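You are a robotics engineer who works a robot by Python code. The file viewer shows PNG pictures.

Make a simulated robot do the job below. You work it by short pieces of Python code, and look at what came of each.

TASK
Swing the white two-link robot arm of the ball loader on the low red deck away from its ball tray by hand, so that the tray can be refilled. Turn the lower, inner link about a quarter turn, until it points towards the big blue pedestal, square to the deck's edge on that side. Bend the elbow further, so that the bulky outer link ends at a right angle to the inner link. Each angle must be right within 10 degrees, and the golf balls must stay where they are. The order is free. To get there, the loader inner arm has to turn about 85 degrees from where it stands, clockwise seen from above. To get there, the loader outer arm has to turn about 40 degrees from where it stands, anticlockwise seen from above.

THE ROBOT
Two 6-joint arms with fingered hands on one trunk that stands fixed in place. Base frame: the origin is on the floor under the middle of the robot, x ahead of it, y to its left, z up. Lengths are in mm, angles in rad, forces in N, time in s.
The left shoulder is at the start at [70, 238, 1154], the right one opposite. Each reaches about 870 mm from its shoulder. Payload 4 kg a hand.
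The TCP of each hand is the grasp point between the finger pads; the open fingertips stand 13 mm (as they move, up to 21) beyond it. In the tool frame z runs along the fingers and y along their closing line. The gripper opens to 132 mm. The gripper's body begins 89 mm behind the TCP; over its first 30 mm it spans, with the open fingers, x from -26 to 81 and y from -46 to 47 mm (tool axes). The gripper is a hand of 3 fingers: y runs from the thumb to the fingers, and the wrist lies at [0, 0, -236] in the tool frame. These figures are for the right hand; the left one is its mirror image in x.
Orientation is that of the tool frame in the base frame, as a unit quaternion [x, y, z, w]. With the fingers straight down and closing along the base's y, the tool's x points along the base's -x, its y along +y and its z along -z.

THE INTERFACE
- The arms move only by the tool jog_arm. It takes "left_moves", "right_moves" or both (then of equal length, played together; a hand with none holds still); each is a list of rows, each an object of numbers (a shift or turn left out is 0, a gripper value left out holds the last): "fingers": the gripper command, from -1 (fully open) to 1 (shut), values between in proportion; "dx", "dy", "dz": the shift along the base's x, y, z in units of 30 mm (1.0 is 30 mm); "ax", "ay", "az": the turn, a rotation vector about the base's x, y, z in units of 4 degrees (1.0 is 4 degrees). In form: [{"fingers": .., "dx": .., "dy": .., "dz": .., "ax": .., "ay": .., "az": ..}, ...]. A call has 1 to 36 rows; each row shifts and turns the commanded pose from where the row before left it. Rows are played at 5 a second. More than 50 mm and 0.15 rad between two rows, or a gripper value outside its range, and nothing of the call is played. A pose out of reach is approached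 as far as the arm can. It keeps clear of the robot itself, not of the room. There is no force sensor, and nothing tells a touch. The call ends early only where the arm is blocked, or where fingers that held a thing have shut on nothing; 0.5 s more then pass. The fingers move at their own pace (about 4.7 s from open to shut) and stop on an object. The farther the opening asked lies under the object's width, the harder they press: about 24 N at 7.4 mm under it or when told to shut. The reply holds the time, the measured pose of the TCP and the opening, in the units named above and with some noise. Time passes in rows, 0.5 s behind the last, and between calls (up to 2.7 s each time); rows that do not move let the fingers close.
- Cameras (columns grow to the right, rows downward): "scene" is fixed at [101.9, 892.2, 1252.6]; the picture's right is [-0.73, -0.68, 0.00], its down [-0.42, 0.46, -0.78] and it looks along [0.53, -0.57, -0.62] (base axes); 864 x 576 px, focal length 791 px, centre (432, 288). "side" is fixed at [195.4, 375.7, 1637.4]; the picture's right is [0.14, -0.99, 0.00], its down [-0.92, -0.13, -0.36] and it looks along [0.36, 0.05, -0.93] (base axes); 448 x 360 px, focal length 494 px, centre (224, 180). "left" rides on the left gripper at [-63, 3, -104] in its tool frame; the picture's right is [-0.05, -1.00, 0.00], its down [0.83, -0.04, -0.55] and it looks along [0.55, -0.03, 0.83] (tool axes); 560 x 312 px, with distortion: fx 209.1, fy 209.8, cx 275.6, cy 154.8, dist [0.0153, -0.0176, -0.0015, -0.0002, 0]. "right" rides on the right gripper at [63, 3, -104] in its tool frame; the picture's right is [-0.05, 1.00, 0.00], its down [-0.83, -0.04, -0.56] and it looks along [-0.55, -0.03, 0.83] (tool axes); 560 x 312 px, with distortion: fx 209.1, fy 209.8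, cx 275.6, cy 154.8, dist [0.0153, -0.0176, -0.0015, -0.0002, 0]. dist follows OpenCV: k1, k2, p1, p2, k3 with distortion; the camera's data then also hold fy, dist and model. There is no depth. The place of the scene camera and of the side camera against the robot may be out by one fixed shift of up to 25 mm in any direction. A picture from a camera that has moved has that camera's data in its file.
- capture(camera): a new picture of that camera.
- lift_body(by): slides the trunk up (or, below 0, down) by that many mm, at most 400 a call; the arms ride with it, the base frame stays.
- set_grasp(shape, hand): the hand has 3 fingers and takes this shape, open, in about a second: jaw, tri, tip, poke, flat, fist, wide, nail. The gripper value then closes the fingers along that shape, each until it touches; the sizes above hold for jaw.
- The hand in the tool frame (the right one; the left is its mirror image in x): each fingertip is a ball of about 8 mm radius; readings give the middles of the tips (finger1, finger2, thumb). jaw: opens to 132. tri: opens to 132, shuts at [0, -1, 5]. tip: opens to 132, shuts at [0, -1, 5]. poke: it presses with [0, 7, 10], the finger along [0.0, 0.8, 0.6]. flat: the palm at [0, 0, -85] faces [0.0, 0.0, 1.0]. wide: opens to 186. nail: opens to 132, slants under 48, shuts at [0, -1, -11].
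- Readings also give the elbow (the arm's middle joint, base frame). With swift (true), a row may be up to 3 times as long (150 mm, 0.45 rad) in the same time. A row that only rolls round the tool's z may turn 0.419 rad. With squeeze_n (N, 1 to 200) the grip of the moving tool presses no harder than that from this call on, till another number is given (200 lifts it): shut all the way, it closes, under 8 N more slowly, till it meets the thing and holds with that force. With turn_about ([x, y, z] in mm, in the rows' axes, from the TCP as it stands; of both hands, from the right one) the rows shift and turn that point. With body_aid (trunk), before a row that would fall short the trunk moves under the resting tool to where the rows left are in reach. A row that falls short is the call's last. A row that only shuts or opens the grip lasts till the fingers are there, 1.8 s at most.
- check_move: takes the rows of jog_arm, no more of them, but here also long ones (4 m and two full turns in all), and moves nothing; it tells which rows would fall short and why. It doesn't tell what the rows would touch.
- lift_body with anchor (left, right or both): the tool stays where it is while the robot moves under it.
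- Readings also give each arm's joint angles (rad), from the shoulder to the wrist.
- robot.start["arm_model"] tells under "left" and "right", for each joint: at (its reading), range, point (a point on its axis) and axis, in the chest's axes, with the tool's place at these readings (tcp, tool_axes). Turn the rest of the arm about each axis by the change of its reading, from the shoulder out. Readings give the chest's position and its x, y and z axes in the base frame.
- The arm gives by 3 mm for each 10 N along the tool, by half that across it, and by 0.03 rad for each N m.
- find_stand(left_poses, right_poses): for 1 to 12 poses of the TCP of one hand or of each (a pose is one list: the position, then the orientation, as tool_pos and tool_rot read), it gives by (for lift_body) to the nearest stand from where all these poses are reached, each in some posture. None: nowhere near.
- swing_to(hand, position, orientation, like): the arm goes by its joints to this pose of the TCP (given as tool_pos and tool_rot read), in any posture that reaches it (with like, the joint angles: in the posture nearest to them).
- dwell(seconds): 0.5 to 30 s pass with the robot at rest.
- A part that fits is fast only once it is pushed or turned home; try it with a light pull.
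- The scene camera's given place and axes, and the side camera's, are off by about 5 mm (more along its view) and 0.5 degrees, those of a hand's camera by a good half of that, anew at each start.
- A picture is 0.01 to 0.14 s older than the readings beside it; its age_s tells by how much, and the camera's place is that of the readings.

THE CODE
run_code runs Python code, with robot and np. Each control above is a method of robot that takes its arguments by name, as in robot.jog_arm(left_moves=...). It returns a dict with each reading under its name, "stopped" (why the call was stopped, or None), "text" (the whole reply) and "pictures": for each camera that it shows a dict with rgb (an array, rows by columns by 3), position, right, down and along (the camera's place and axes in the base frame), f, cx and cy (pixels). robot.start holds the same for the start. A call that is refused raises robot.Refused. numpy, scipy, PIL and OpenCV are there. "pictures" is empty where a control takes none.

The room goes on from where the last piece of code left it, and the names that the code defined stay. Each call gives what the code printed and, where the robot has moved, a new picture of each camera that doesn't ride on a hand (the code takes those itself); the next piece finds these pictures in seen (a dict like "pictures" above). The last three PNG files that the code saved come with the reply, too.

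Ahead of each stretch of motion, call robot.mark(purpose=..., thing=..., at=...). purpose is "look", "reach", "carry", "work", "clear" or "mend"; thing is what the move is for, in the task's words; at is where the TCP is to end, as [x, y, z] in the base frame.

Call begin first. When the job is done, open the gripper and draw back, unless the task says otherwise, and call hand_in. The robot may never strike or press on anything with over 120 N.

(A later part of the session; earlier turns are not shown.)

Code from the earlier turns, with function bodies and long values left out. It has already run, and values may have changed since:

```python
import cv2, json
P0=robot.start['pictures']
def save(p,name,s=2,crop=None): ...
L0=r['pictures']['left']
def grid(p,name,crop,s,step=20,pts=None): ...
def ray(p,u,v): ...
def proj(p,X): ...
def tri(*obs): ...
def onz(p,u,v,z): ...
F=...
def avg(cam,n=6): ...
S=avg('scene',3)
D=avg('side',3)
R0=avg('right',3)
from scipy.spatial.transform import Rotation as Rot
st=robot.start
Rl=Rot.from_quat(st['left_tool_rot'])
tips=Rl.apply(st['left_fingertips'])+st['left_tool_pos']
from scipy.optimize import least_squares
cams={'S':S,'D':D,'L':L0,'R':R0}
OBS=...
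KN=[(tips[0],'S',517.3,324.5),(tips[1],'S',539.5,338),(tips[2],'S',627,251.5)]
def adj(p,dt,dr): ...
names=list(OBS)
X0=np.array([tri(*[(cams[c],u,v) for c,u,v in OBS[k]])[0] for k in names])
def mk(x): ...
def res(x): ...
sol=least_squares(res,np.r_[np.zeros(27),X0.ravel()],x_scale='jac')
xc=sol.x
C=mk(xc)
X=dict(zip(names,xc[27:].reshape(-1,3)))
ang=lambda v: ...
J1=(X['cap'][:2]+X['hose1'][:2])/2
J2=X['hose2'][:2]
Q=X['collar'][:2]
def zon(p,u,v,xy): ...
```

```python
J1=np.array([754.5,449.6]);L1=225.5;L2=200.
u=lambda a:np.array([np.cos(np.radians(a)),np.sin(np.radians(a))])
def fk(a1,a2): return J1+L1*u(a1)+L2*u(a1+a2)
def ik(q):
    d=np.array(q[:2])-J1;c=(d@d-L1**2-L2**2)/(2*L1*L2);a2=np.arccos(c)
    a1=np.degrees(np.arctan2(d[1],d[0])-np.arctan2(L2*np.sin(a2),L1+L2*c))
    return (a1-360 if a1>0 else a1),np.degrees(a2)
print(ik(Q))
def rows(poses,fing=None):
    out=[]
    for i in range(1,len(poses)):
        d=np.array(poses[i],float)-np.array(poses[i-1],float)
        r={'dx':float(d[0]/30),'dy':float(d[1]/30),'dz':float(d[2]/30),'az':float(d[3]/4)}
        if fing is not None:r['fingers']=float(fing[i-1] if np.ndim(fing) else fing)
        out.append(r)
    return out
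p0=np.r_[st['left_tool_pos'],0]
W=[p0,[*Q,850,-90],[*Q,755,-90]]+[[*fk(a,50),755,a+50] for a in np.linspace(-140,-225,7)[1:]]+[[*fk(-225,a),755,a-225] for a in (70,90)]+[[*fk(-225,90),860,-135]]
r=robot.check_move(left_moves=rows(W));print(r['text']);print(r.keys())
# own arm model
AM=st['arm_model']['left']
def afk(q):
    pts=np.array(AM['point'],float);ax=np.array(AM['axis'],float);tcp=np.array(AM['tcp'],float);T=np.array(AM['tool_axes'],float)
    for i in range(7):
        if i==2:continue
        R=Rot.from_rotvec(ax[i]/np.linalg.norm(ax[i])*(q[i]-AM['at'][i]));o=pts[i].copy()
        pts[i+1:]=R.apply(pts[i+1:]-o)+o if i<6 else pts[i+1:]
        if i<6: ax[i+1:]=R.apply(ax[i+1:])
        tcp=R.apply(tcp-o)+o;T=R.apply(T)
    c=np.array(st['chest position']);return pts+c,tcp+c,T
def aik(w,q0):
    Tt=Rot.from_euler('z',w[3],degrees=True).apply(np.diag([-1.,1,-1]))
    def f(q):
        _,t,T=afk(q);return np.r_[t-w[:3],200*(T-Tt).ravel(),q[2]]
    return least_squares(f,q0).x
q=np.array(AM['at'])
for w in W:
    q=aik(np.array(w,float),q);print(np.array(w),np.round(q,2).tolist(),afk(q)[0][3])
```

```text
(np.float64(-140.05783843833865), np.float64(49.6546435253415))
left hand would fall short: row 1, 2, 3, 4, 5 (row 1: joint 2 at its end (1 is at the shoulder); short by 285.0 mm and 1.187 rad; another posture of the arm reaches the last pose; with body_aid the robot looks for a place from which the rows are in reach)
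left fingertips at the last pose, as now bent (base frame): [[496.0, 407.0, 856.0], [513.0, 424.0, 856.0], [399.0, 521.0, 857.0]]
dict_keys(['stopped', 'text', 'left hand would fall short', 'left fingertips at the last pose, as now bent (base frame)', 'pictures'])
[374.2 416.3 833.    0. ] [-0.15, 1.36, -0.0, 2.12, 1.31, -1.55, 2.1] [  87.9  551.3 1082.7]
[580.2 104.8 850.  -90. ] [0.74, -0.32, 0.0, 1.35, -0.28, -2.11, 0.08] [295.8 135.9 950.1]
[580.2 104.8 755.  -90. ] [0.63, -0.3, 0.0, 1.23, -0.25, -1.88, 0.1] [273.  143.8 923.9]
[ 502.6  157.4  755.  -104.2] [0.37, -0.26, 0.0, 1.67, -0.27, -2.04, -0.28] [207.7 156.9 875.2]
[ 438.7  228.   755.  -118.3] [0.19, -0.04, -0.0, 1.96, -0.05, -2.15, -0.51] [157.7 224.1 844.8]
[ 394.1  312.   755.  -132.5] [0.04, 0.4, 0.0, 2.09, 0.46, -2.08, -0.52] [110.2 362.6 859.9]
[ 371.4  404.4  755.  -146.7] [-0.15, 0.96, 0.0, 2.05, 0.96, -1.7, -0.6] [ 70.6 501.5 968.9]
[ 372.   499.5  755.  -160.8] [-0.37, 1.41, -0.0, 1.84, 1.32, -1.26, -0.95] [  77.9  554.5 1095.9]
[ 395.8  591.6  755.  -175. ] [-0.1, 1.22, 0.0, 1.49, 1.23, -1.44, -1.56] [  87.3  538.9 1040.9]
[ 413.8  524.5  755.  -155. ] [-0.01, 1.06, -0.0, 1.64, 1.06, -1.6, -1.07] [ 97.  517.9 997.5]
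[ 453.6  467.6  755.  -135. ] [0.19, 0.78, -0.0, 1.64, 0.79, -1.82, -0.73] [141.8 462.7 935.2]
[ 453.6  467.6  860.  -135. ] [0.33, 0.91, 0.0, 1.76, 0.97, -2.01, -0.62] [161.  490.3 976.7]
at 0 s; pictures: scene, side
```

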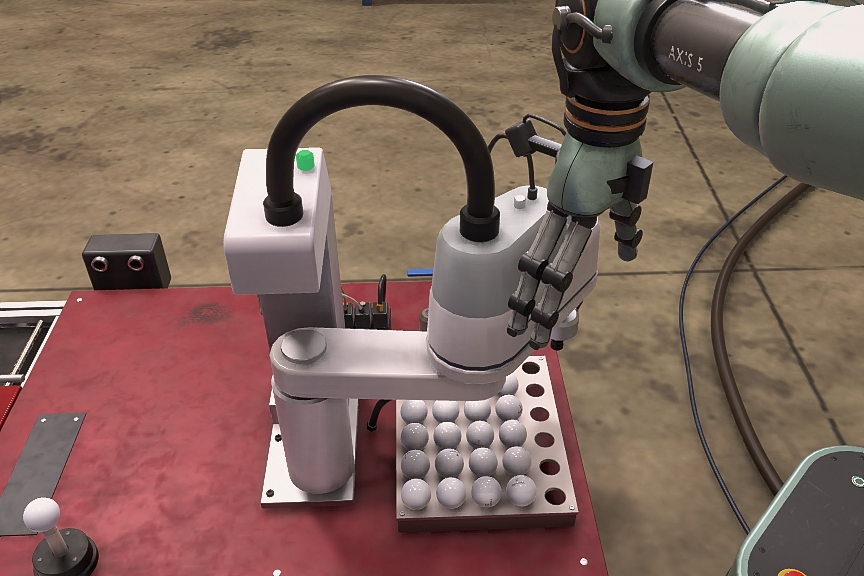

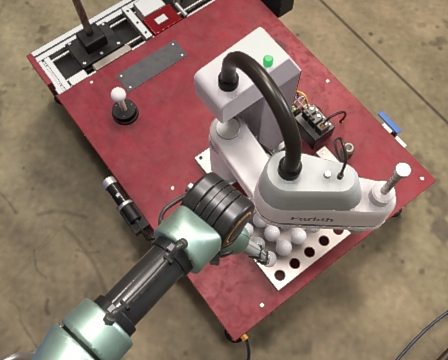

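```python
for h in (100,130,160):
    print('h',h);q=np.array([.7,-.3,0,1.3,-.28,-1.9,.08])
    for w in W[1:]:
        w=np.array(w,float)-[0,0,h,0];q=aik(w,q);print(w+[0,0,h,0],np.round(q,2).tolist(),afk(q)[0][3]+[0,0,h],round(np.linalg.norm(afk(q)[1]-w[:3]),1))
def quat(yaw): return (Rot.from_euler('z',yaw,degrees=True)*Rot.from_quat([0,1,0,0])).as_quat().tolist()
print(robot.find_stand(left_poses=[[*map(float,w[:3]),*quat(w[3])] for w in W[1:]])['text'])
h=130
qa=np.array(AM['at']);qb=aik(np.array([*Q,865-h,-90]),np.array([.7,-.3,0,1.3,-.28,-1.9,.08]))
for s in np.linspace(0,1,11):
    p,t,T=afk(qa+(qb-qa)*s);print(round(s,1),t+[0,0,h],np.round(T[2],2).tolist(),p[3]+[0,0,h])
print('hose top',tri((C['S'],375,90),(C['D'],265,78)))
```

```text
h 100
[580.2 104.8 850.  -90. ] [0.63, -0.3, -0.0, 1.22, -0.25, -1.86, 0.1] [ 272.2  144.4 1023. ] 0.0
[580.2 104.8 755.  -90. ] [0.6, -0.26, -0.0, 0.97, -0.21, -1.59, 0.14] [ 268.5  156.5 1015.2] 0.0
[ 502.6  157.4  755.  -104.2] [0.29, -0.21, -0.0, 1.46, -0.21, -1.76, -0.22] [187.3 171.  962.3] 0.0
[ 438.7  228.   755.  -118.3] [0.09, -0.03, 0.0, 1.75, -0.04, -1.84, -0.5] [126.5 227.1 937.3] 0.0
[ 394.1  312.   755.  -132.5] [-0.06, 0.29, 0.0, 1.87, 0.3, -1.81, -0.65] [ 81.  331.1 945.9] 0.0
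[ 371.4  404.4  755.  -146.7] [-0.17, 0.67, -0.0, 1.84, 0.66, -1.61, -0.83] [  56.4  437.8 1001.6] 0.0
[ 372.   499.5  755.  -160.8] [-0.19, 0.91, 0.0, 1.63, 0.9, -1.42, -1.19] [  61.7  491.5 1055.5] 0.0
[ 395.8  591.6  755.  -175. ] [0.02, 0.92, -0.0, 1.26, 0.94, -1.41, -1.73] [ 102.7  492.8 1060.1] 0.0
[ 413.8  524.5  755.  -155. ] [0.03, 0.81, 0.0, 1.43, 0.81, -1.5, -1.24] [ 104.5  470.4 1034. ] 0.0
[ 453.6  467.6  755.  -135. ] [0.16, 0.62, -0.0, 1.43, 0.61, -1.62, -0.87] [ 139.8  424.5 1001.3] 0.0
[ 453.6  467.6  860.  -135. ] [0.2, 0.78, 0.0, 1.65, 0.8, -1.83, -0.73] [ 142.3  464.4 1037.2] 0.0
h 130
[580.2 104.8 850.  -90. ] [0.61, -0.29, -0.0, 1.16, -0.24, -1.78, 0.11] [ 268.6  147.9 1048.4] 0.0
[580.2 104.8 755.  -90. ] [0.62, -0.24, 0.0, 0.85, -0.2, -1.48, 0.16] [ 273.5  160.7 1048.1] 0.0
[ 502.6  157.4  755.  -104.2] [0.29, -0.2, 0.0, 1.37, -0.19, -1.67, -0.21] [186.2 175.3 990.8] 0.0
[ 438.7  228.   755.  -118.3] [0.08, -0.03, 0.0, 1.67, -0.03, -1.74, -0.5] [122.8 228.  966.6] 0.0
[ 394.1  312.   755.  -132.5] [-0.07, 0.27, 0.0, 1.79, 0.27, -1.72, -0.68] [ 77.9 322.6 973.3] 0.0
[ 371.4  404.4  755.  -146.7] [-0.16, 0.6, -0.0, 1.75, 0.6, -1.56, -0.89] [  56.1  420.3 1018.7] 0.0
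[ 372.   499.5  755.  -160.8] [-0.15, 0.82, 0.0, 1.55, 0.83, -1.4, -1.25] [  64.6  473.  1063.7] 0.0
[ 395.8  591.6  755.  -175. ] [0.06, 0.85, 0.0, 1.17, 0.87, -1.37, -1.79] [ 111.7  478.1 1073.8] 0.0
[ 413.8  524.5  755.  -155. ] [0.05, 0.75, -0.0, 1.34, 0.75, -1.45, -1.29] [ 110.1  455.7 1050.4] 0.0
[ 453.6  467.6  755.  -135. ] [0.17, 0.58, -0.0, 1.34, 0.57, -1.55, -0.91] [ 143.2  412.7 1024. ] 0.0
[ 453.6  467.6  860.  -135. ] [0.18, 0.74, -0.0, 1.6, 0.74, -1.77, -0.77] [ 139.6  453.7 1055.7] 0.0
h 160
[580.2 104.8 850.  -90. ] [0.6, -0.27, -0.0, 1.08, -0.23, -1.7, 0.13] [ 267.   151.8 1075.6] 0.0
[580.2 104.8 755.  -90. ] [0.66, -0.23, -0.0, 0.68, -0.18, -1.36, 0.18] [ 283.9  165.  1086.1] 0.0
[ 502.6  157.4  755.  -104.2] [0.29, -0.18, 0.0, 1.27, -0.18, -1.57, -0.19] [ 187.8  179.5 1020.6] 0.0
[ 438.7  228.   755.  -118.3] [0.07, -0.03, 0.0, 1.57, -0.03, -1.65, -0.49] [121.9 228.8 996.5] 0.0
[ 394.1  312.   755.  -132.5] [-0.07, 0.24, -0.0, 1.7, 0.24, -1.63, -0.71] [  77.4  314.8 1001.3] 0.0
[ 371.4  404.4  755.  -146.7] [-0.15, 0.54, 0.0, 1.66, 0.54, -1.5, -0.94] [  58.   404.  1038.1] 0.0
[ 372.   499.5  755.  -160.8] [-0.12, 0.74, 0.0, 1.46, 0.76, -1.37, -1.31] [  69.9  455.2 1076.2] 0.0
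[ 395.8  591.6  755.  -175. ] [0.11, 0.78, -0.0, 1.05, 0.81, -1.32, -1.85] [ 123.6  463.5 1090.8] 0.0
[ 413.8  524.5  755.  -155. ] [0.08, 0.69, 0.0, 1.24, 0.7, -1.39, -1.35] [ 118.1  441.3 1069.2] 0.0
[ 453.6  467.6  755.  -135. ] [0.19, 0.53, -0.0, 1.24, 0.53, -1.47, -0.95] [ 149.1  401.1 1048.2] 0.0
[ 453.6  467.6  860.  -135. ] [0.16, 0.69, 0.0, 1.54, 0.69, -1.71, -0.81] [ 138.5  442.2 1075. ] 0.0
by: None
0.0 [370.9 416.9 963.8] [0.0, 0.0, -1.0] [  92.3  557.7 1255.2]
0.1 [409.6 440.4 951.5] [0.11, 0.01, -0.99] [  86.4  548.6 1201.3]
0.2 [440.9 457.1 934.3] [0.19, 0.03, -0.98] [  90.1  529.6 1149.1]
0.3 [467.  462.8 911.9] [0.23, 0.04, -0.97] [ 102.6  501.2 1101.6]
0.4 [490.  454.1 886.1] [0.24, 0.04, -0.97] [ 122.6  464.4 1061.5]
0.5 [511.5 429.  860.2] [0.22, 0.03, -0.97] [ 148.2  420.3 1030.8]
0.6 [532.  387.2 838.6] [0.19, 0.02, -0.98] [ 177.1  370.4 1011.3]
0.7 [550.9 330.2 825.5] [0.14, -0.0, -0.99] [ 206.4  316.3 1003.7]
0.8 [566.7 261.4 824.5] [0.09, -0.02, -1.0] [ 233.5  259.7 1008.3]
0.9 [577.2 184.7 837.5] [0.04, -0.02, -1.0] [ 255.5  202.3 1024.3]
1.0 [580.2 104.8 865. ] [0.0, 0.0, -1.0] [ 270.2  146.1 1050.4]
hose top (array([673.1, 373.5, 907.1]), array([2.2, 2.2]))
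at 0 s; pictures: scene, side
```

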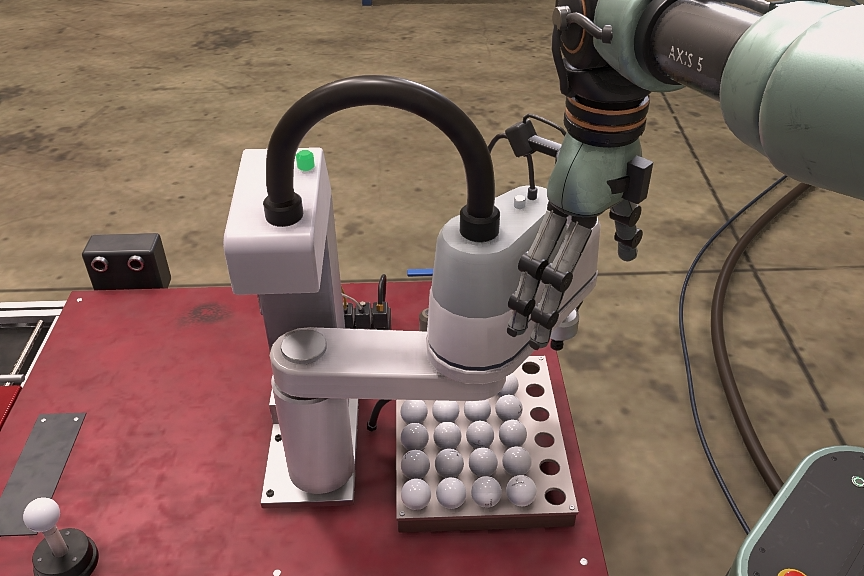

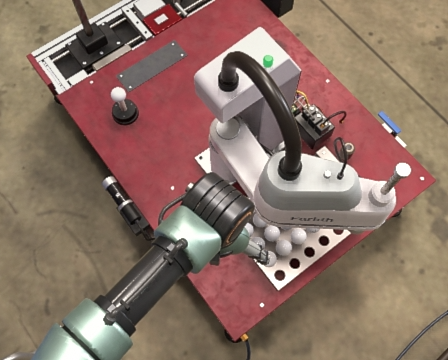

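```python
for w in W[1:]:
    p=[*map(float,w[:3]),*quat(w[3])]
    print(np.array(w),robot.find_stand(left_poses=[p])['text'])
for w in W[1:]:
    p=[*map(float,w[:3]),*quat(w[3]+180)]
    print('R',np.array(w),robot.find_stand(right_poses=[p])['text'])
```

```text
[580.2 104.8 850.  -90. ] by: 200.0
[580.2 104.8 755.  -90. ] by: None
[ 502.6  157.4  755.  -104.2] by: 200.0
[ 438.7  228.   755.  -118.3] by: 100.0
[ 394.1  312.   755.  -132.5] by: 100.0
[ 371.4  404.4  755.  -146.7] by: 0.0
[ 372.   499.5  755.  -160.8] by: 0.0
[ 395.8  591.6  755.  -175. ] by: 0.0
[ 413.8  524.5  755.  -155. ] by: 0.0
[ 453.6  467.6  755.  -135. ] by: 0.0
[ 453.6  467.6  860.  -135. ] by: 0.0
R [580.2 104.8 850.  -90. ] by: None
R [580.2 104.8 755.  -90. ] by: None
R [ 502.6  157.4  755.  -104.2] by: None
R [ 438.7  228.   755.  -118.3] by: None
R [ 394.1  312.   755.  -132.5] by: None
R [ 371.4  404.4  755.  -146.7] by: None
R [ 372.   499.5  755.  -160.8] by: None
R [ 395.8  591.6  755.  -175. ] by: None
R [ 413.8  524.5  755.  -155. ] by: None
R [ 453.6  467.6  755.  -135. ] by: None
R [ 453.6  467.6  860.  -135. ] by: None
at 0 s; pictures: scene, side
```

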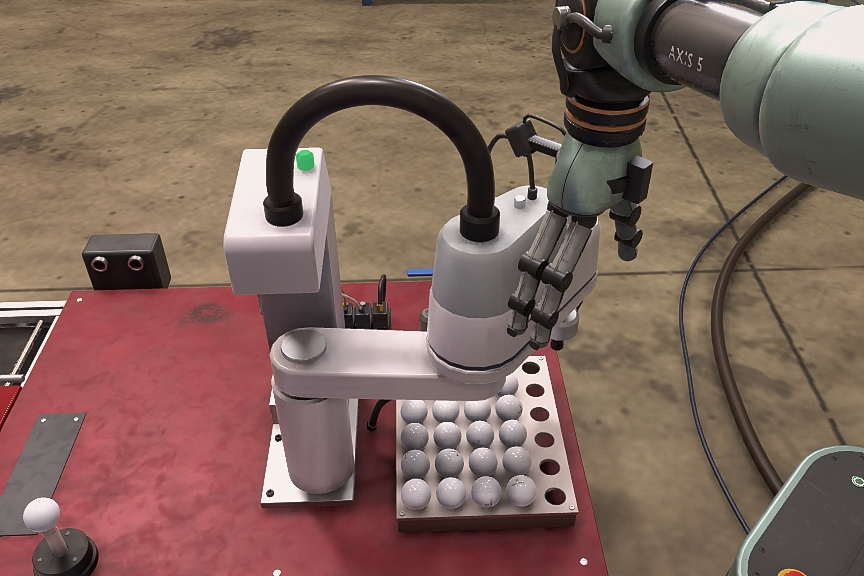

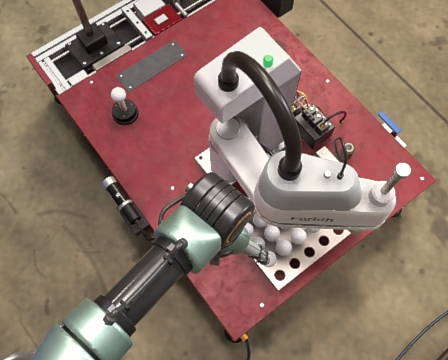

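```python
def ok(w,h,R=None):
    p=[float(w[0]),float(w[1]),float(w[2]-h),*(quat(w[3]) if R is None else R.as_quat().tolist())]
    return robot.find_stand(left_poses=[p])['by']==0
TW=[[*Q,835,-90],[*Q,800,-90]]+[[*fk(a,50),755,a+50] for a in (-140,-144,-148,-152,-156,-162,-170)]
for h in (120,140,160,180):
    print(h,[int(ok(w,h)) for w in TW])
```

```text
120 [0, 0, 1, 0, 0, 0, 0, 1, 1]
140 [0, 0, 0, 0, 0, 0, 0, 1, 1]
160 [0, 1, 0, 1, 0, 0, 0, 1, 1]
180 [0, 1, 0, 0, 1, 0, 1, 0, 1]
at 0 s; pictures: scene, side
```

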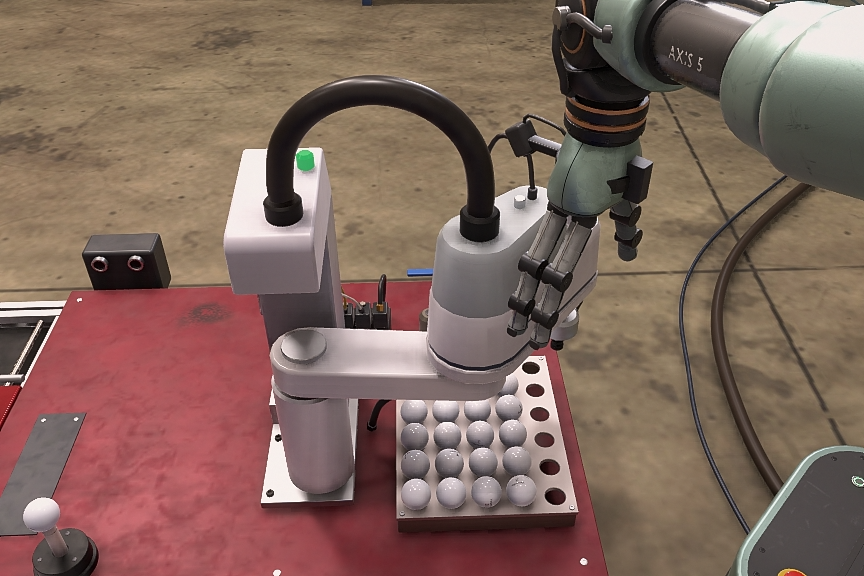

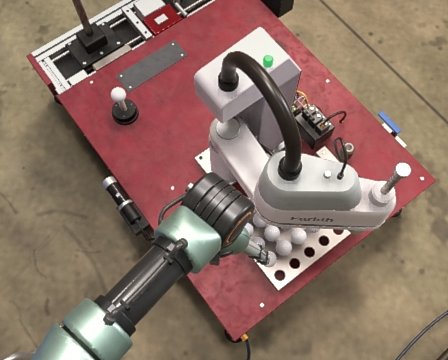

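```python
h=140
tail=[np.array(w,float)-[0,0,h,0] for w in [[*Q,845,-90]]+W[2:]]
for nm,head in {'direct':[], 'down first':[p0-[0,0,h,0]], 'down60':[p0-[0,0,60,0]], 'down-out':[p0+[0,5,-60,0]], 'down-out2':[p0+[15,20,-60,0]],'down-out3':[p0+[0,30,-120,0]]}.items():
    r=robot.check_move(left_moves=rows([p0]+head+tail));print(nm,r['left hand would fall short'])
```

```text
direct row 1, 2, 3, 4, 5, 6, 7, 8, 9, 10, 11 (row 1: joint 2 at its end (1 is at the shoulder); short by 307.0 mm and 1.204 rad; another posture of the arm reaches the last pose; with body_aid the robot looks for a place from which the rows are in reach)
down first row 2, 3, 4, 5 (row 2: the arm would meet the robot's body; short by 54.0 mm and 0.227 rad; another posture of the arm reaches the last pose; with body_aid the robot looks for a place from which the rows are in reach)
down60 row 2, 3, 4, 5 (row 2: joint 5 at its end (1 is at the shoulder); short by 296.0 mm and 1.204 rad; another posture of the arm reaches the last pose; with body_aid the robot looks for a place from which the rows are in reach)
down-out row 2, 3, 4, 5 (row 2: joint 5 at its end (1 is at the shoulder); short by 292.0 mm and 1.187 rad; another posture of the arm reaches the last pose; with body_aid the robot looks for a place from which the rows are in reach)
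down-out2 row 2, 3, 4, 5 (row 2: joint 5 at its end (1 is at the shoulder); short by 284.0 mm and 1.134 rad; another posture of the arm reaches the last pose; with body_aid the robot looks for a place from which the rows are in reach)
down-out3 row 2, 3, 4, 5 (row 2: the arm would meet the robot's body; short by 50.0 mm and 0.192 rad; another posture of the arm reaches the last pose; with body_aid the robot looks for a place from which the rows are in reach)
at 0 s; pictures: scene, side
```

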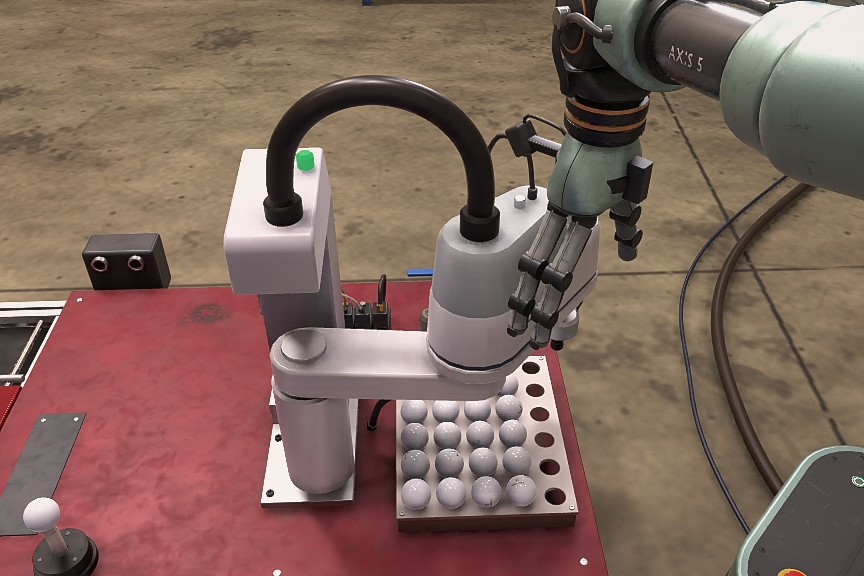

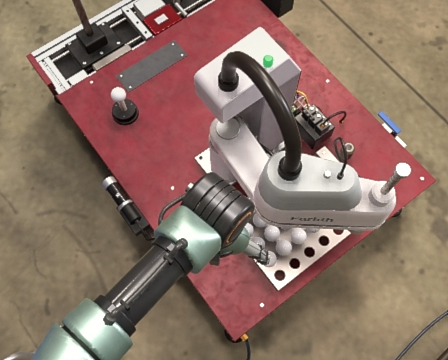

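```python
Rd=Rot.from_quat([0,1,0,0])
def ori(yaw,tilt): # wrist leans away from the camera side (towards the loader's elbow)
    return Rot.from_euler('z',yaw,degrees=True)*Rot.from_euler('y',-tilt,degrees=True)*Rd
print(ori(-90,15).apply([0,0,-236]))
def rws(PS,fing=None):
    out=[]
    for i in range(1,len(PS)):
        d=np.array(PS[i][0],float)-np.array(PS[i-1][0],float);a=np.degrees((PS[i][1]*PS[i-1][1].inv()).as_rotvec())/4
        r=dict(zip(['dx','dy','dz','ax','ay','az'],map(float,np.r_[d/30,a])))
        if fing is not None:r['fingers']=float(fing[i-1] if np.ndim(fing) else fing)
        out.append(r)
    return out
def aik2(P,R,q0):
    Tt=R.as_matrix().T
    def f(q):
        _,t,T=afk(q);return np.r_[t-P,200*(T-Tt).ravel(),q[2]]
    return least_squares(f,q0).x
def plan(h,t,z=757):
    o=np.array([0,0,h])
    PS=[(p0[:3],Rd),(p0[:3]-o,Rd),(np.r_[Q,845]-o,ori(-90,t)),(np.r_[Q,z]-o,ori(-90,t))]
    PS+=[(np.r_[fk(a,50),z]-o,ori(a+50,t)) for a in np.linspace(-140,-225,9)[1:]]
    PS+=[(np.r_[fk(-225,a),z]-o,ori(a-225,t)) for a in (70,90)]+[(np.r_[fk(-225,90),850]-o,ori(-135,t))]
    return PS
for h in (120,140,160):
    for t in (10,14,18):
        print(h,t,robot.check_move(left_moves=rws(plan(h,t)))['text'].split('\n')[0][:170])
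q=np.array([-.15,.6,0,1.75,.6,-1.5,1.6])
for P,R in plan(140,15)[1:]:
    q=aik2(P,R,q);print(P+[0,0,140],np.round(q,2).tolist())
```

```text
[ -0.   61.1 228. ]
120 10 every row is in reach
120 14 every row is in reach
120 18 every row is in reach
140 10 every row is in reach
140 14 every row is in reach
140 18 every row is in reach
160 10 every row is in reach
160 14 every row is in reach
160 18 every row is in reach
[374.2 416.3 833. ] [-0.16, 0.8, -0.0, 1.9, 0.79, -1.64, 1.8]
[580.2 104.8 845. ] [0.57, -0.15, -0.0, 1.18, 0.13, -1.74, 0.11]
[580.2 104.8 757. ] [0.59, -0.13, 0.0, 0.87, 0.15, -1.45, 0.06]
[521.1 142.4 757. ] [0.39, -0.08, 0.0, 1.2, 0.19, -1.63, -0.15]
[468.5 190.7 757. ] [0.24, 0.02, 0.0, 1.41, 0.27, -1.74, -0.34]
[425.6 247.9 757. ] [0.14, 0.17, 0.0, 1.53, 0.4, -1.8, -0.53]
[394.1 312.  757. ] [0.07, 0.34, 0.0, 1.56, 0.54, -1.81, -0.72]
[374.9 380.8 757. ] [0.04, 0.51, -0.0, 1.51, 0.66, -1.77, -0.94]
[368.7 452.  757. ] [0.07, 0.63, 0.0, 1.38, 0.72, -1.73, -1.22]
[375.8 523.1 757. ] [0.18, 0.69, -0.0, 1.15, 0.68, -1.68, -1.56]
[395.8 591.6 757. ] [0.42, 0.68, 0.0, 0.77, 0.53, -1.59, -1.96]
[413.8 524.5 757. ] [0.36, 0.63, 0.0, 0.94, 0.61, -1.67, -1.5]
[453.6 467.6 757. ] [0.42, 0.54, -0.0, 0.94, 0.61, -1.67, -1.1]
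[453.6 467.6 850. ] [0.38, 0.65, -0.0, 1.24, 0.76, -1.9, -0.95]
at 0 s; pictures: scene, side
```

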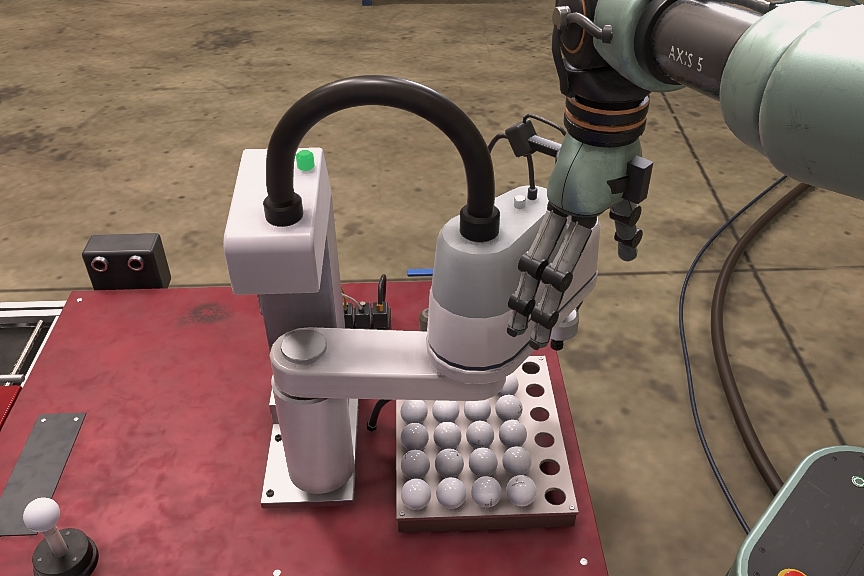

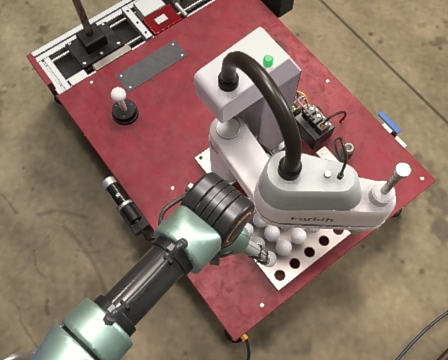

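```python
h=140;TILT=12
def hose(j2):
    j2=np.array(j2);m=(J1+j2)/2;e=(j2-J1)/2
    return np.array([np.r_[m+e*np.cos(a),790+120*np.sin(a)] for a in np.linspace(0,np.pi,25)]+[np.r_[j2,z] for z in (745,760,775)])
obst={'hose':(hose(J2),16),'cable':(np.array([[581,205,z] for z in(750,775,800)]+[[600,215,822],[620,227,822],[630,230,790]]),4),'quill':(np.array([[*Q,z] for z in range(700,812,10)]),14)}
hand=[([x,y,z],10) for x in(-14,14) for y,z in[(75,5),(75,-20),(68,-45),(55,-70),(-75,5),(-75,-20),(-68,-45),(-55,-70)]]+[([0,0,z],48) for z in(-105,-140,-180,-236)]+[([-65,0,-110],28)]
def clear(t,T):
    H=np.array([np.array(p)@T+t for p,_ in hand]);rr=np.array([r for _,r in hand])
    return {k:(np.linalg.norm(H[:,None]-o[None],axis=2)-rr[:,None]-r).min() for k,(o,r) in obst.items()}
for P,yaw in [([580,105,890],-90),([540,110,880],-90),([520,125,880],-90),([500,135,880],-85),([480,150,880],-80),([460,170,880],-75)]:
    qb=aik2(np.array(P)-[0,0,h],ori(yaw,TILT),np.array([.5,-.1,0,1.3,.1,-1.8,.1]))
    cs=[];zs=[]
    for s in np.linspace(0,1,41):
        p,t,T=afk(qa+(qb-qa)*s);cs.append(list(clear(t+[0,0,h],T).values()));zs.append(t[2]+h)
    print(P,np.round(qb,2).tolist(),np.min(cs,0),min(zs))
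```

```text
[580, 105, 890] [0.6, -0.19, -0.0, 1.28, 0.05, -1.87, 0.12] [-17.8  27.2  74.8] 856.4644929562179
[540, 110, 880] [0.46, -0.21, -0.0, 1.47, 0.02, -1.92, 0.1] [-16.7  17.9  48.5] 851.1692503090455
[520, 125, 880] [0.4, -0.18, -0.0, 1.57, 0.04, -1.96, 0.09] [-5.2 22.2 45.6] 855.1246190295461
[500, 135, 880] [0.32, -0.17, 0.0, 1.69, 0.05, -1.99, 0.16] [11.9 34.5 47.6] 858.194049185345
[480, 150, 880] [0.25, -0.14, 0.0, 1.79, 0.07, -2.0, 0.24] [29.7 50.2 60.3] 862.3885703421919
[460, 170, 880] [0.18, -0.08, 0.0, 1.89, 0.13, -2.01, 0.34] [47.2 68.3 83.3] 867.4726910402748
at 0 s; pictures: none, as the robot has not moved
```

```python
def ori2(yaw,tx): return Rot.from_euler('x',-tx,degrees=True)*Rot.from_euler('z',yaw,degrees=True)*Rd
for P,yaw,tx in [([470,170,850],-65,10),([455,185,850],-60,8),([440,210,850],-55,6),([455,185,840],-60,8)]:
    qb=aik2(np.array(P)-[0,0,h],ori2(yaw,tx),np.array([.5,-.1,0,1.3,.1,-1.8,.1]))
    cs=[];zs=[]
    for s in np.linspace(0,1,41):
        p,t,T=afk(qa+(qb-qa)*s);cs.append(list(clear(t+[0,0,h],T).values()));zs.append(t[2]+h)
    print(P,np.round(qb,2).tolist(),np.min(cs,0),min(zs))
```

```text
[470, 170, 850] [0.22, -0.09, -0.0, 1.75, 0.09, -1.96, 0.49] [30. 41. 72.] 841.4400836501367
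[455, 185, 850] [0.18, -0.07, -0.0, 1.81, 0.07, -1.98, 0.57] [43.  54.3 97.5] 843.2485354297853
[440, 210, 850] [0.13, -0.01, -0.0, 1.87, 0.1, -2.0, 0.65] [ 56.6  76.2 132.6] 846.3693119577674
[455, 185, 840] [0.17, -0.07, -0.0, 1.79, 0.07, -1.95, 0.56] [41.2 48.7 95.3] 834.7446260102045
at 0 s; pictures: none, as the robot has not moved
```

```python
h=155
pre=np.r_[Q,848]
robot.mark(purpose='reach',thing='loader outer arm (spindle at its tip)',at=pre.tolist())
r=robot.lift_body(by=h);print(r['text'])
via=np.array([455,185,840.]);Rv=ori2(-60,8)
qb=aik2(via-[0,0,h],Rv,np.array([.5,-.1,0,1.3,.1,-1.8,.1]))
r=robot.swing_to(hand='left',position=via.tolist(),orientation=Rv.as_quat().tolist(),like=qb.tolist());print(r['text'])
def cur(r): return np.array(r['left_tool_pos'],float),Rot.from_quat(r['left_tool_rot'])
def ease(n): 
    s=np.linspace(0,1,n+1);return s*s*(3-2*s)
def lin(A,B,n):
    rv=(B[1]*A[1].inv()).as_rotvec()
    return [(A[0]+(B[0]-A[0])*s,Rot.from_rotvec(rv*s)*A[1]) for s in ease(n)]
if r['stopped'] is None:
    mv=rws(lin(cur(r),(pre,ori(-90,TILT)),9),fing=0.0)
    c=robot.check_move(left_moves=mv)['text'];print(c)
    if c.startswith('every'):
        r=robot.jog_arm(left_moves=mv);print(r['text'])
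        L1p=avg('left',3);grid(L1p,'a.png',(0,0,560,312),2.5)
```

```text
clock: 2.4
left_tool_pos: [372.2, 417.0, 987.0]
left_tool_rot: [-0.001, 1.0, 0.0, -0.001]
left_grip_width: 132.1
left_shape: jaw
left_fingertips: [[-11.1, 73.1, 4.7], [12.3, 74.8, 5.3], [-0.5, -75.0, 4.0]]
left_joint angles: [-0.229, 1.494, 0.0, 2.128, 1.386, -1.419, 2.131]
left_elbow: [94.9, 556.8, 1280.1]
right_tool_pos: [312.6, -325.9, 927.0]
right_tool_rot: [-0.001, 1.0, 0.0, -0.002]
right_grip_width: 131.8
right_shape: jaw
right_fingertips: [[12.1, 74.3, 5.0], [-11.9, 74.3, 5.2], [-0.4, -74.6, 3.5]]
right_joint angles: [-0.269, 0.867, 0.0, 2.368, 0.866, -1.836, -0.97]
right_elbow: [46.2, -485.3, 1101.1]
trunk travel left (down, up): [-755.0, 185.0]
chest position: [1.3, 1.6, 1308.5]
chest axes: [[1.0, 0.0, -0.0014], [0.0, 1.0, -0.0004], [0.0014, 0.0004, 1.0]]
clock: 7.1
left_tool_pos: [456.8, 184.7, 839.8]
left_tool_rot: [0.5, 0.863, -0.061, 0.036]
left_grip_width: 132.1
left_shape: jaw
left_fingertips: [[-11.1, 73.1, 4.7], [12.3, 74.8, 5.3], [-0.5, -75.0, 4.0]]
left_joint angles: [0.145, -0.065, 0.0, 1.77, 0.082, -1.909, 0.559]
left_elbow: [144.7, 215.0, 997.2]
right_tool_pos: [313.4, -327.4, 927.2]
right_tool_rot: [-0.001, 1.0, 0.0, -0.002]
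right_grip_width: 131.8
right_shape: jaw
right_fingertips: [[12.1, 74.3, 5.0], [-11.9, 74.3, 5.2], [-0.4, -74.6, 3.5]]
right_joint angles: [-0.269, 0.864, 0.0, 2.368, 0.862, -1.838, -0.972]
right_elbow: [45.4, -482.2, 1102.1]
trunk travel left (down, up): [-755.0, 185.0]
chest position: [1.8, -1.4, 1309.3]
chest axes: [[1.0, 0.0, -0.0016], [0.0, 1.0, 0.0008], [0.0016, -0.0008, 1.0]]
every row is in reach
left fingertips at the last pose, as now bent (base frame): [[652.0, 93.0, 846.0], [652.0, 116.0, 841.0], [503.0, 104.0, 845.0]]
clock: 9.4
left_tool_pos: [580.7, 105.1, 848.7]
left_tool_rot: [0.701, 0.705, -0.074, 0.07]
left_grip_width: 65.3
left_shape: jaw
left_fingertips: [[-11.7, 41.2, 5.2], [11.9, 41.3, 5.0], [-0.1, -42.2, 4.5]]
left_joint angles: [0.56, -0.178, 0.0, 1.169, 0.054, -1.719, 0.106]
left_elbow: [263.0, 181.1, 1054.1]
right_tool_pos: [313.5, -327.3, 927.1]
right_tool_rot: [-0.001, 1.0, 0.0, -0.002]
right_grip_width: 131.8
right_shape: jaw
right_fingertips: [[12.1, 74.3, 5.0], [-11.9, 74.3, 5.2], [-0.4, -74.6, 3.5]]
right_joint angles: [-0.271, 0.866, 0.0, 2.37, 0.864, -1.836, -0.97]
right_elbow: [42.0, -482.0, 1101.8]
left joints allow a turn about the tool's z of: [2.967, -2.793]
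trunk travel left (down, up): [-755.0, 185.0]
chest position: [3.6, -1.8, 1308.3]
chest axes: [[1.0, 0.0, -0.0021], [0.0, 1.0, 0.0009], [0.0021, -0.0009, 1.0]]
at 9 s; pictures: scene, side, a.png
```

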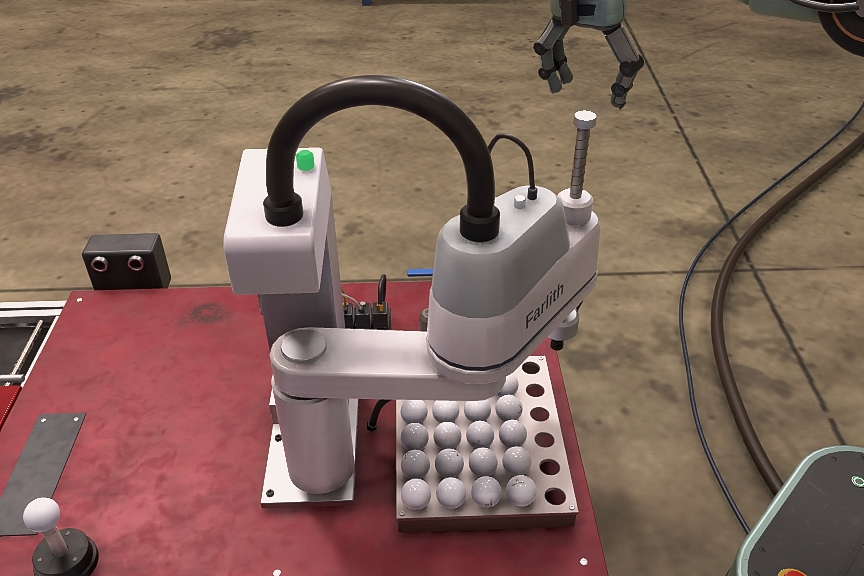

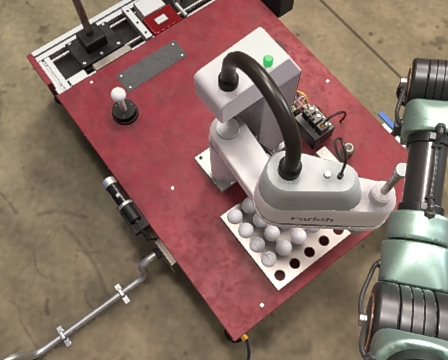

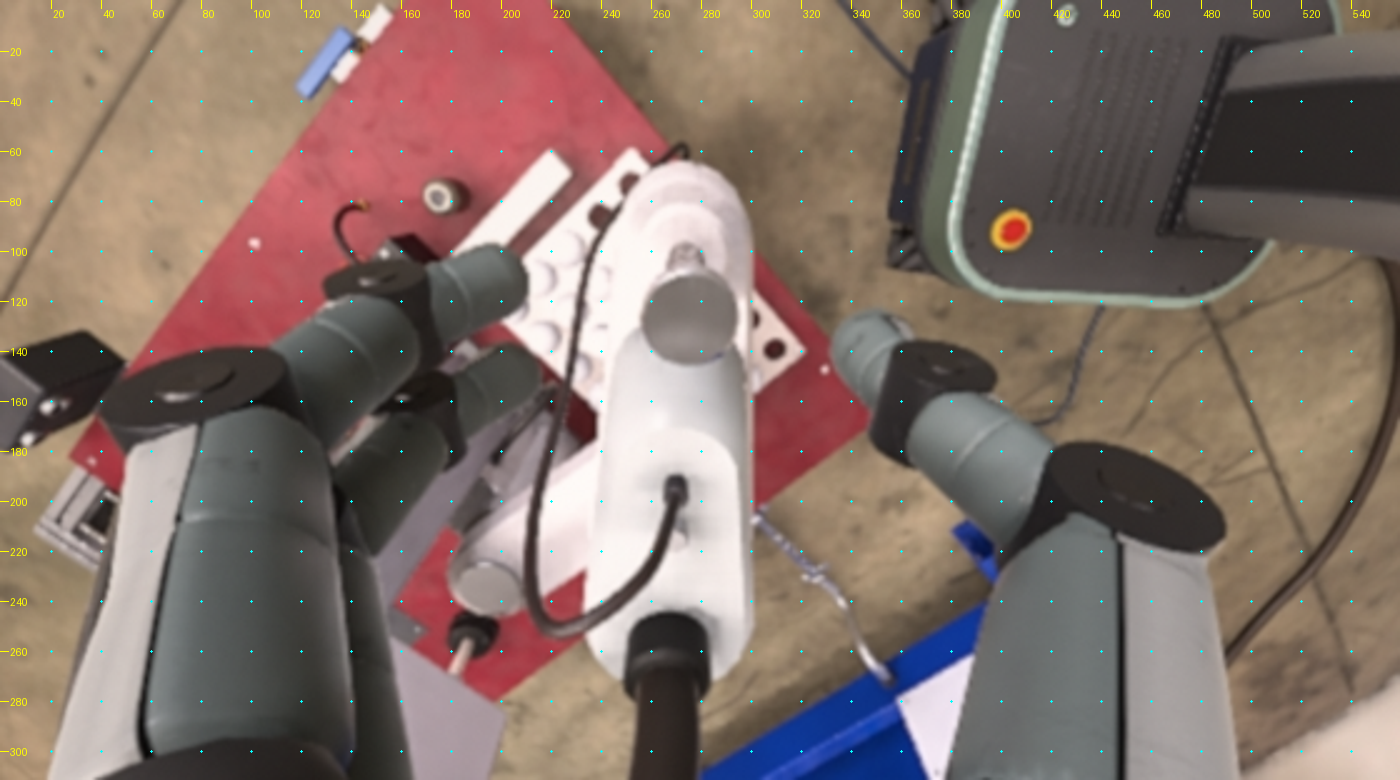

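```python
def fix(p,c):
    i='SDLR'.index(c);return adj(p,xc[3+6*i:6+6*i]+xc[:3],xc[6+6*i:9+6*i])
S1=fix(seen['scene'],'S');D1=fix(seen['side'],'D')
P,R=cur(r);tp=R.apply(r['left_fingertips'])+P;print(tp)
grid(S1,'a.png',(500,0,680,250),5,step=10,pts=proj(S1,np.vstack([tp,[[*Q,z] for z in(811,696,664)]])))
grid(L1p,'b.png',(160,40,400,280),5,step=10,pts=proj(L1p,np.vstack([tp,[[*Q,z] for z in(811,696)],X['sock'],X['cap'],X['A'],X['h1']])))
print(tri((S1,585,116),(C['D'],403,169),(L1p,275.5,126)),tri((S1,585,116),(C['D'],403,169)))
```

```text
[[621.9  92.8 845.7]
 [621.9 115.9 841.1]
 [538.5 103.9 844.6]]
(array([579.8, 104.6, 809.1]), array([0.9, 1.3, 1.7])) (array([581.4, 103.9, 807.9]), array([0.3, 0.3]))
at 9 s; pictures: a.png, b.png
```

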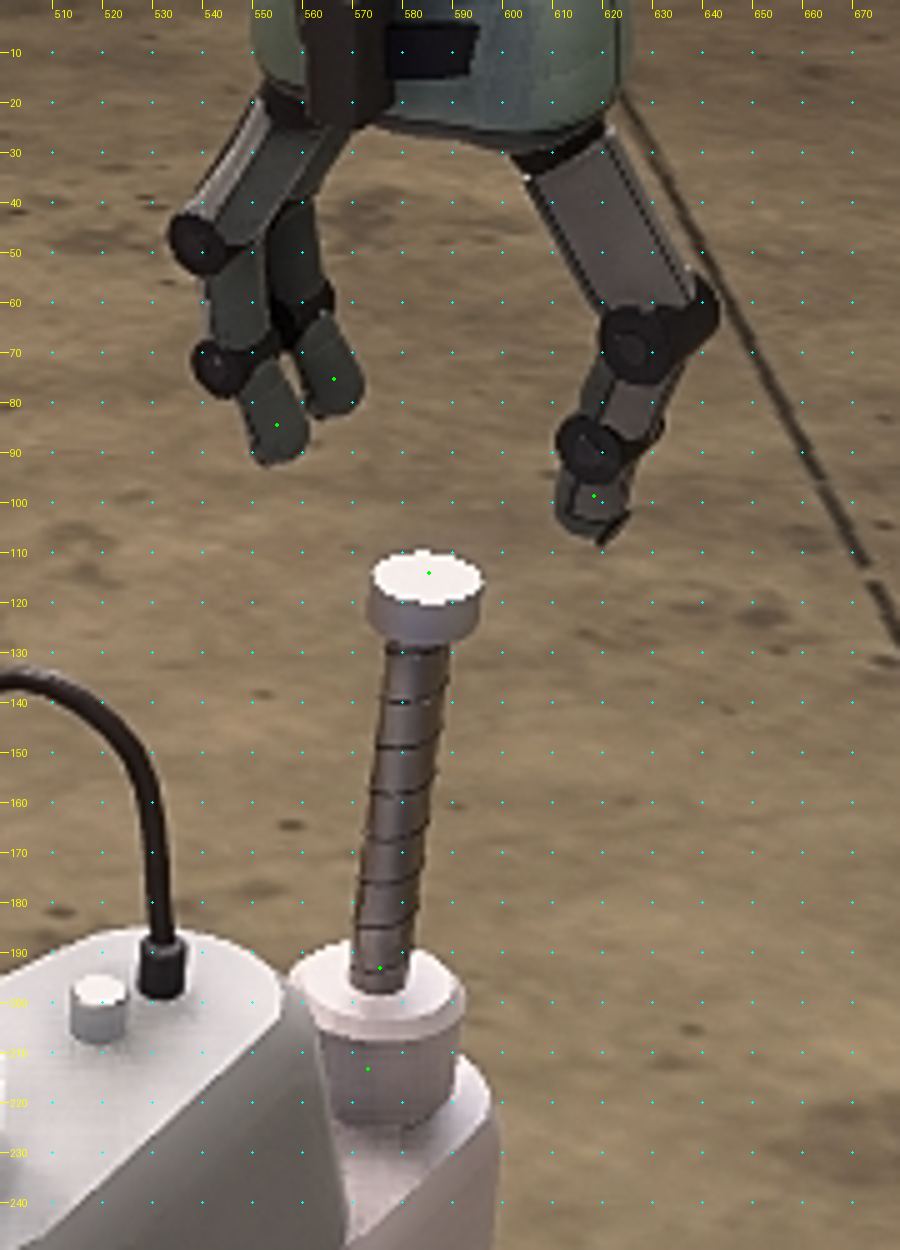

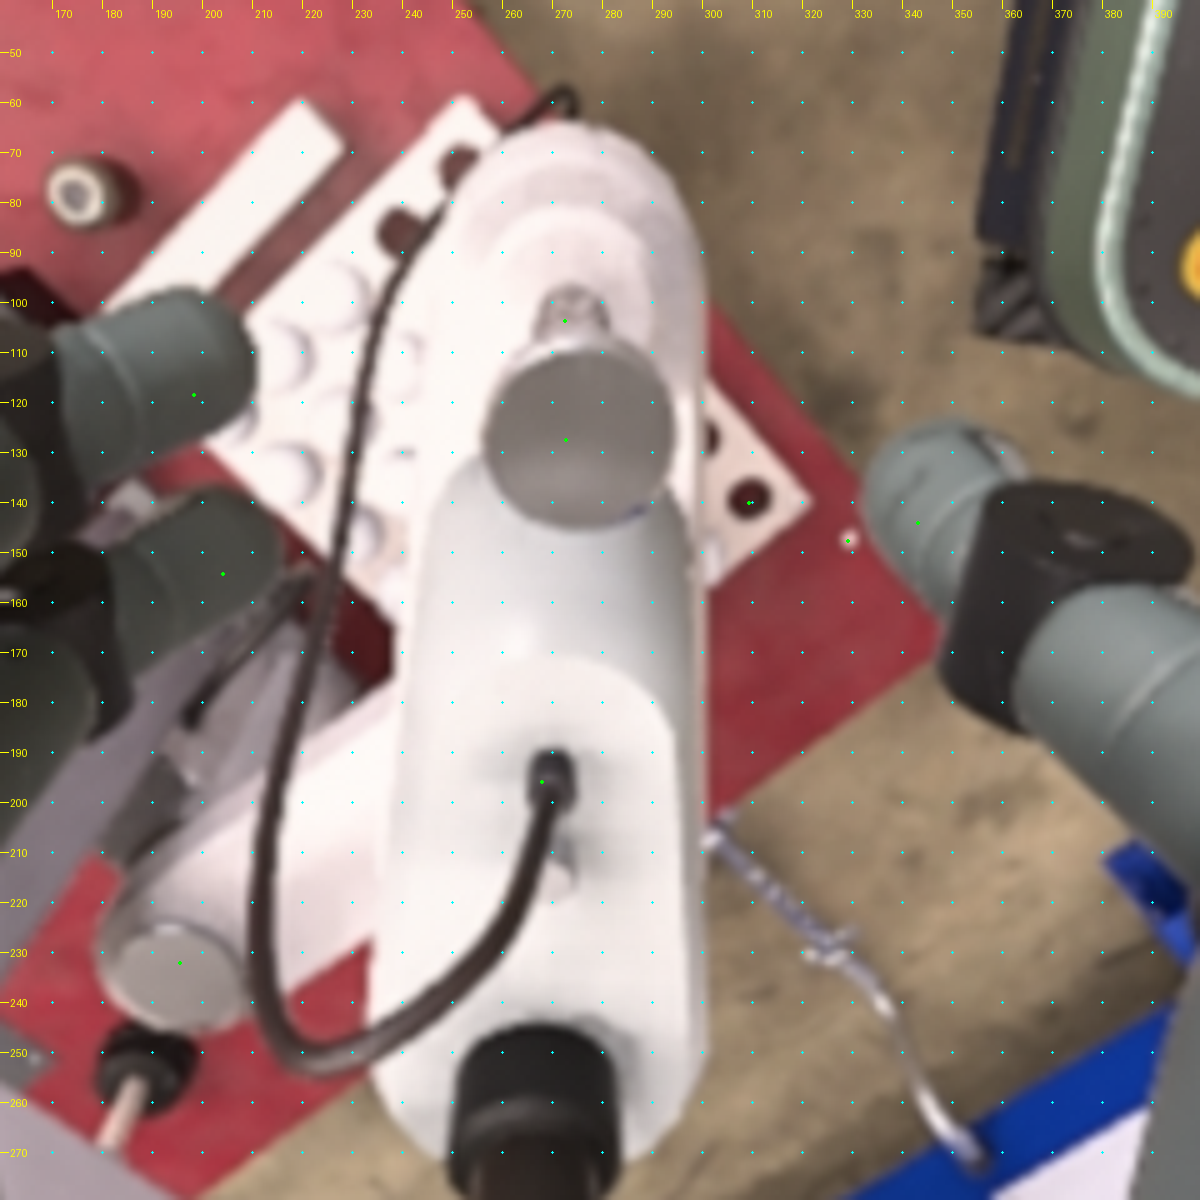

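```python
Q=np.array([579.7,104.6]);ZG=766.
G=np.array([578.0,105.6,ZG])
robot.mark(purpose='reach',thing='loader outer arm (spindle at its tip)',at=G.tolist())
PS=lin((pre,ori(-90,TILT)),(G,ori(-90,TILT)),7)
mv=rws(PS,fing=[0,0,0.05,0.1,0.2,0.3,0.4])+[{'fingers':1.0}]+[{'fingers':1.0}]
r=robot.jog_arm(left_moves=mv);print(r['text'])
Lp=robot.capture(camera='left')['pictures']['left'];grid(Lp,'a.png',(0,0,560,312),2.5)
S1=fix(robot.capture(camera='scene')['pictures']['scene'],'S');grid(S1,'b.png',(480,20,680,250),5,step=10)
```

```text
clock: 13.6
left_tool_pos: [575.0, 104.4, 765.7]
left_tool_rot: [0.702, 0.705, -0.073, 0.072]
left_grip_width: 6.4
left_shape: jaw
left_fingertips: [[-12.1, -1.2, 2.3], [12.1, 12.8, 5.2], [0.0, -10.9, 4.0]]
left_joint angles: [0.562, -0.154, 0.0, 0.908, 0.077, -1.457, 0.077]
left_elbow: [263.0, 185.7, 1057.8]
right_tool_pos: [313.5, -327.5, 927.0]
right_tool_rot: [-0.001, 1.0, 0.0, -0.002]
right_grip_width: 131.8
right_shape: jaw
right_fingertips: [[12.1, 74.3, 5.0], [-11.9, 74.3, 5.2], [-0.4, -74.6, 3.5]]
right_joint angles: [-0.269, 0.864, 0.0, 2.368, 0.862, -1.838, -0.972]
right_elbow: [43.3, -482.9, 1101.1]
left joints allow a turn about the tool's z of: [2.967, -2.793]
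trunk travel left (down, up): [-755.0, 185.0]
chest position: [3.3, -2.1, 1308.3]
chest axes: [[1.0, 0.0, -0.002], [0.0, 1.0, 0.0011], [0.002, -0.0011, 1.0]]
at 14 s; pictures: scene, side, a.png, b.png
```

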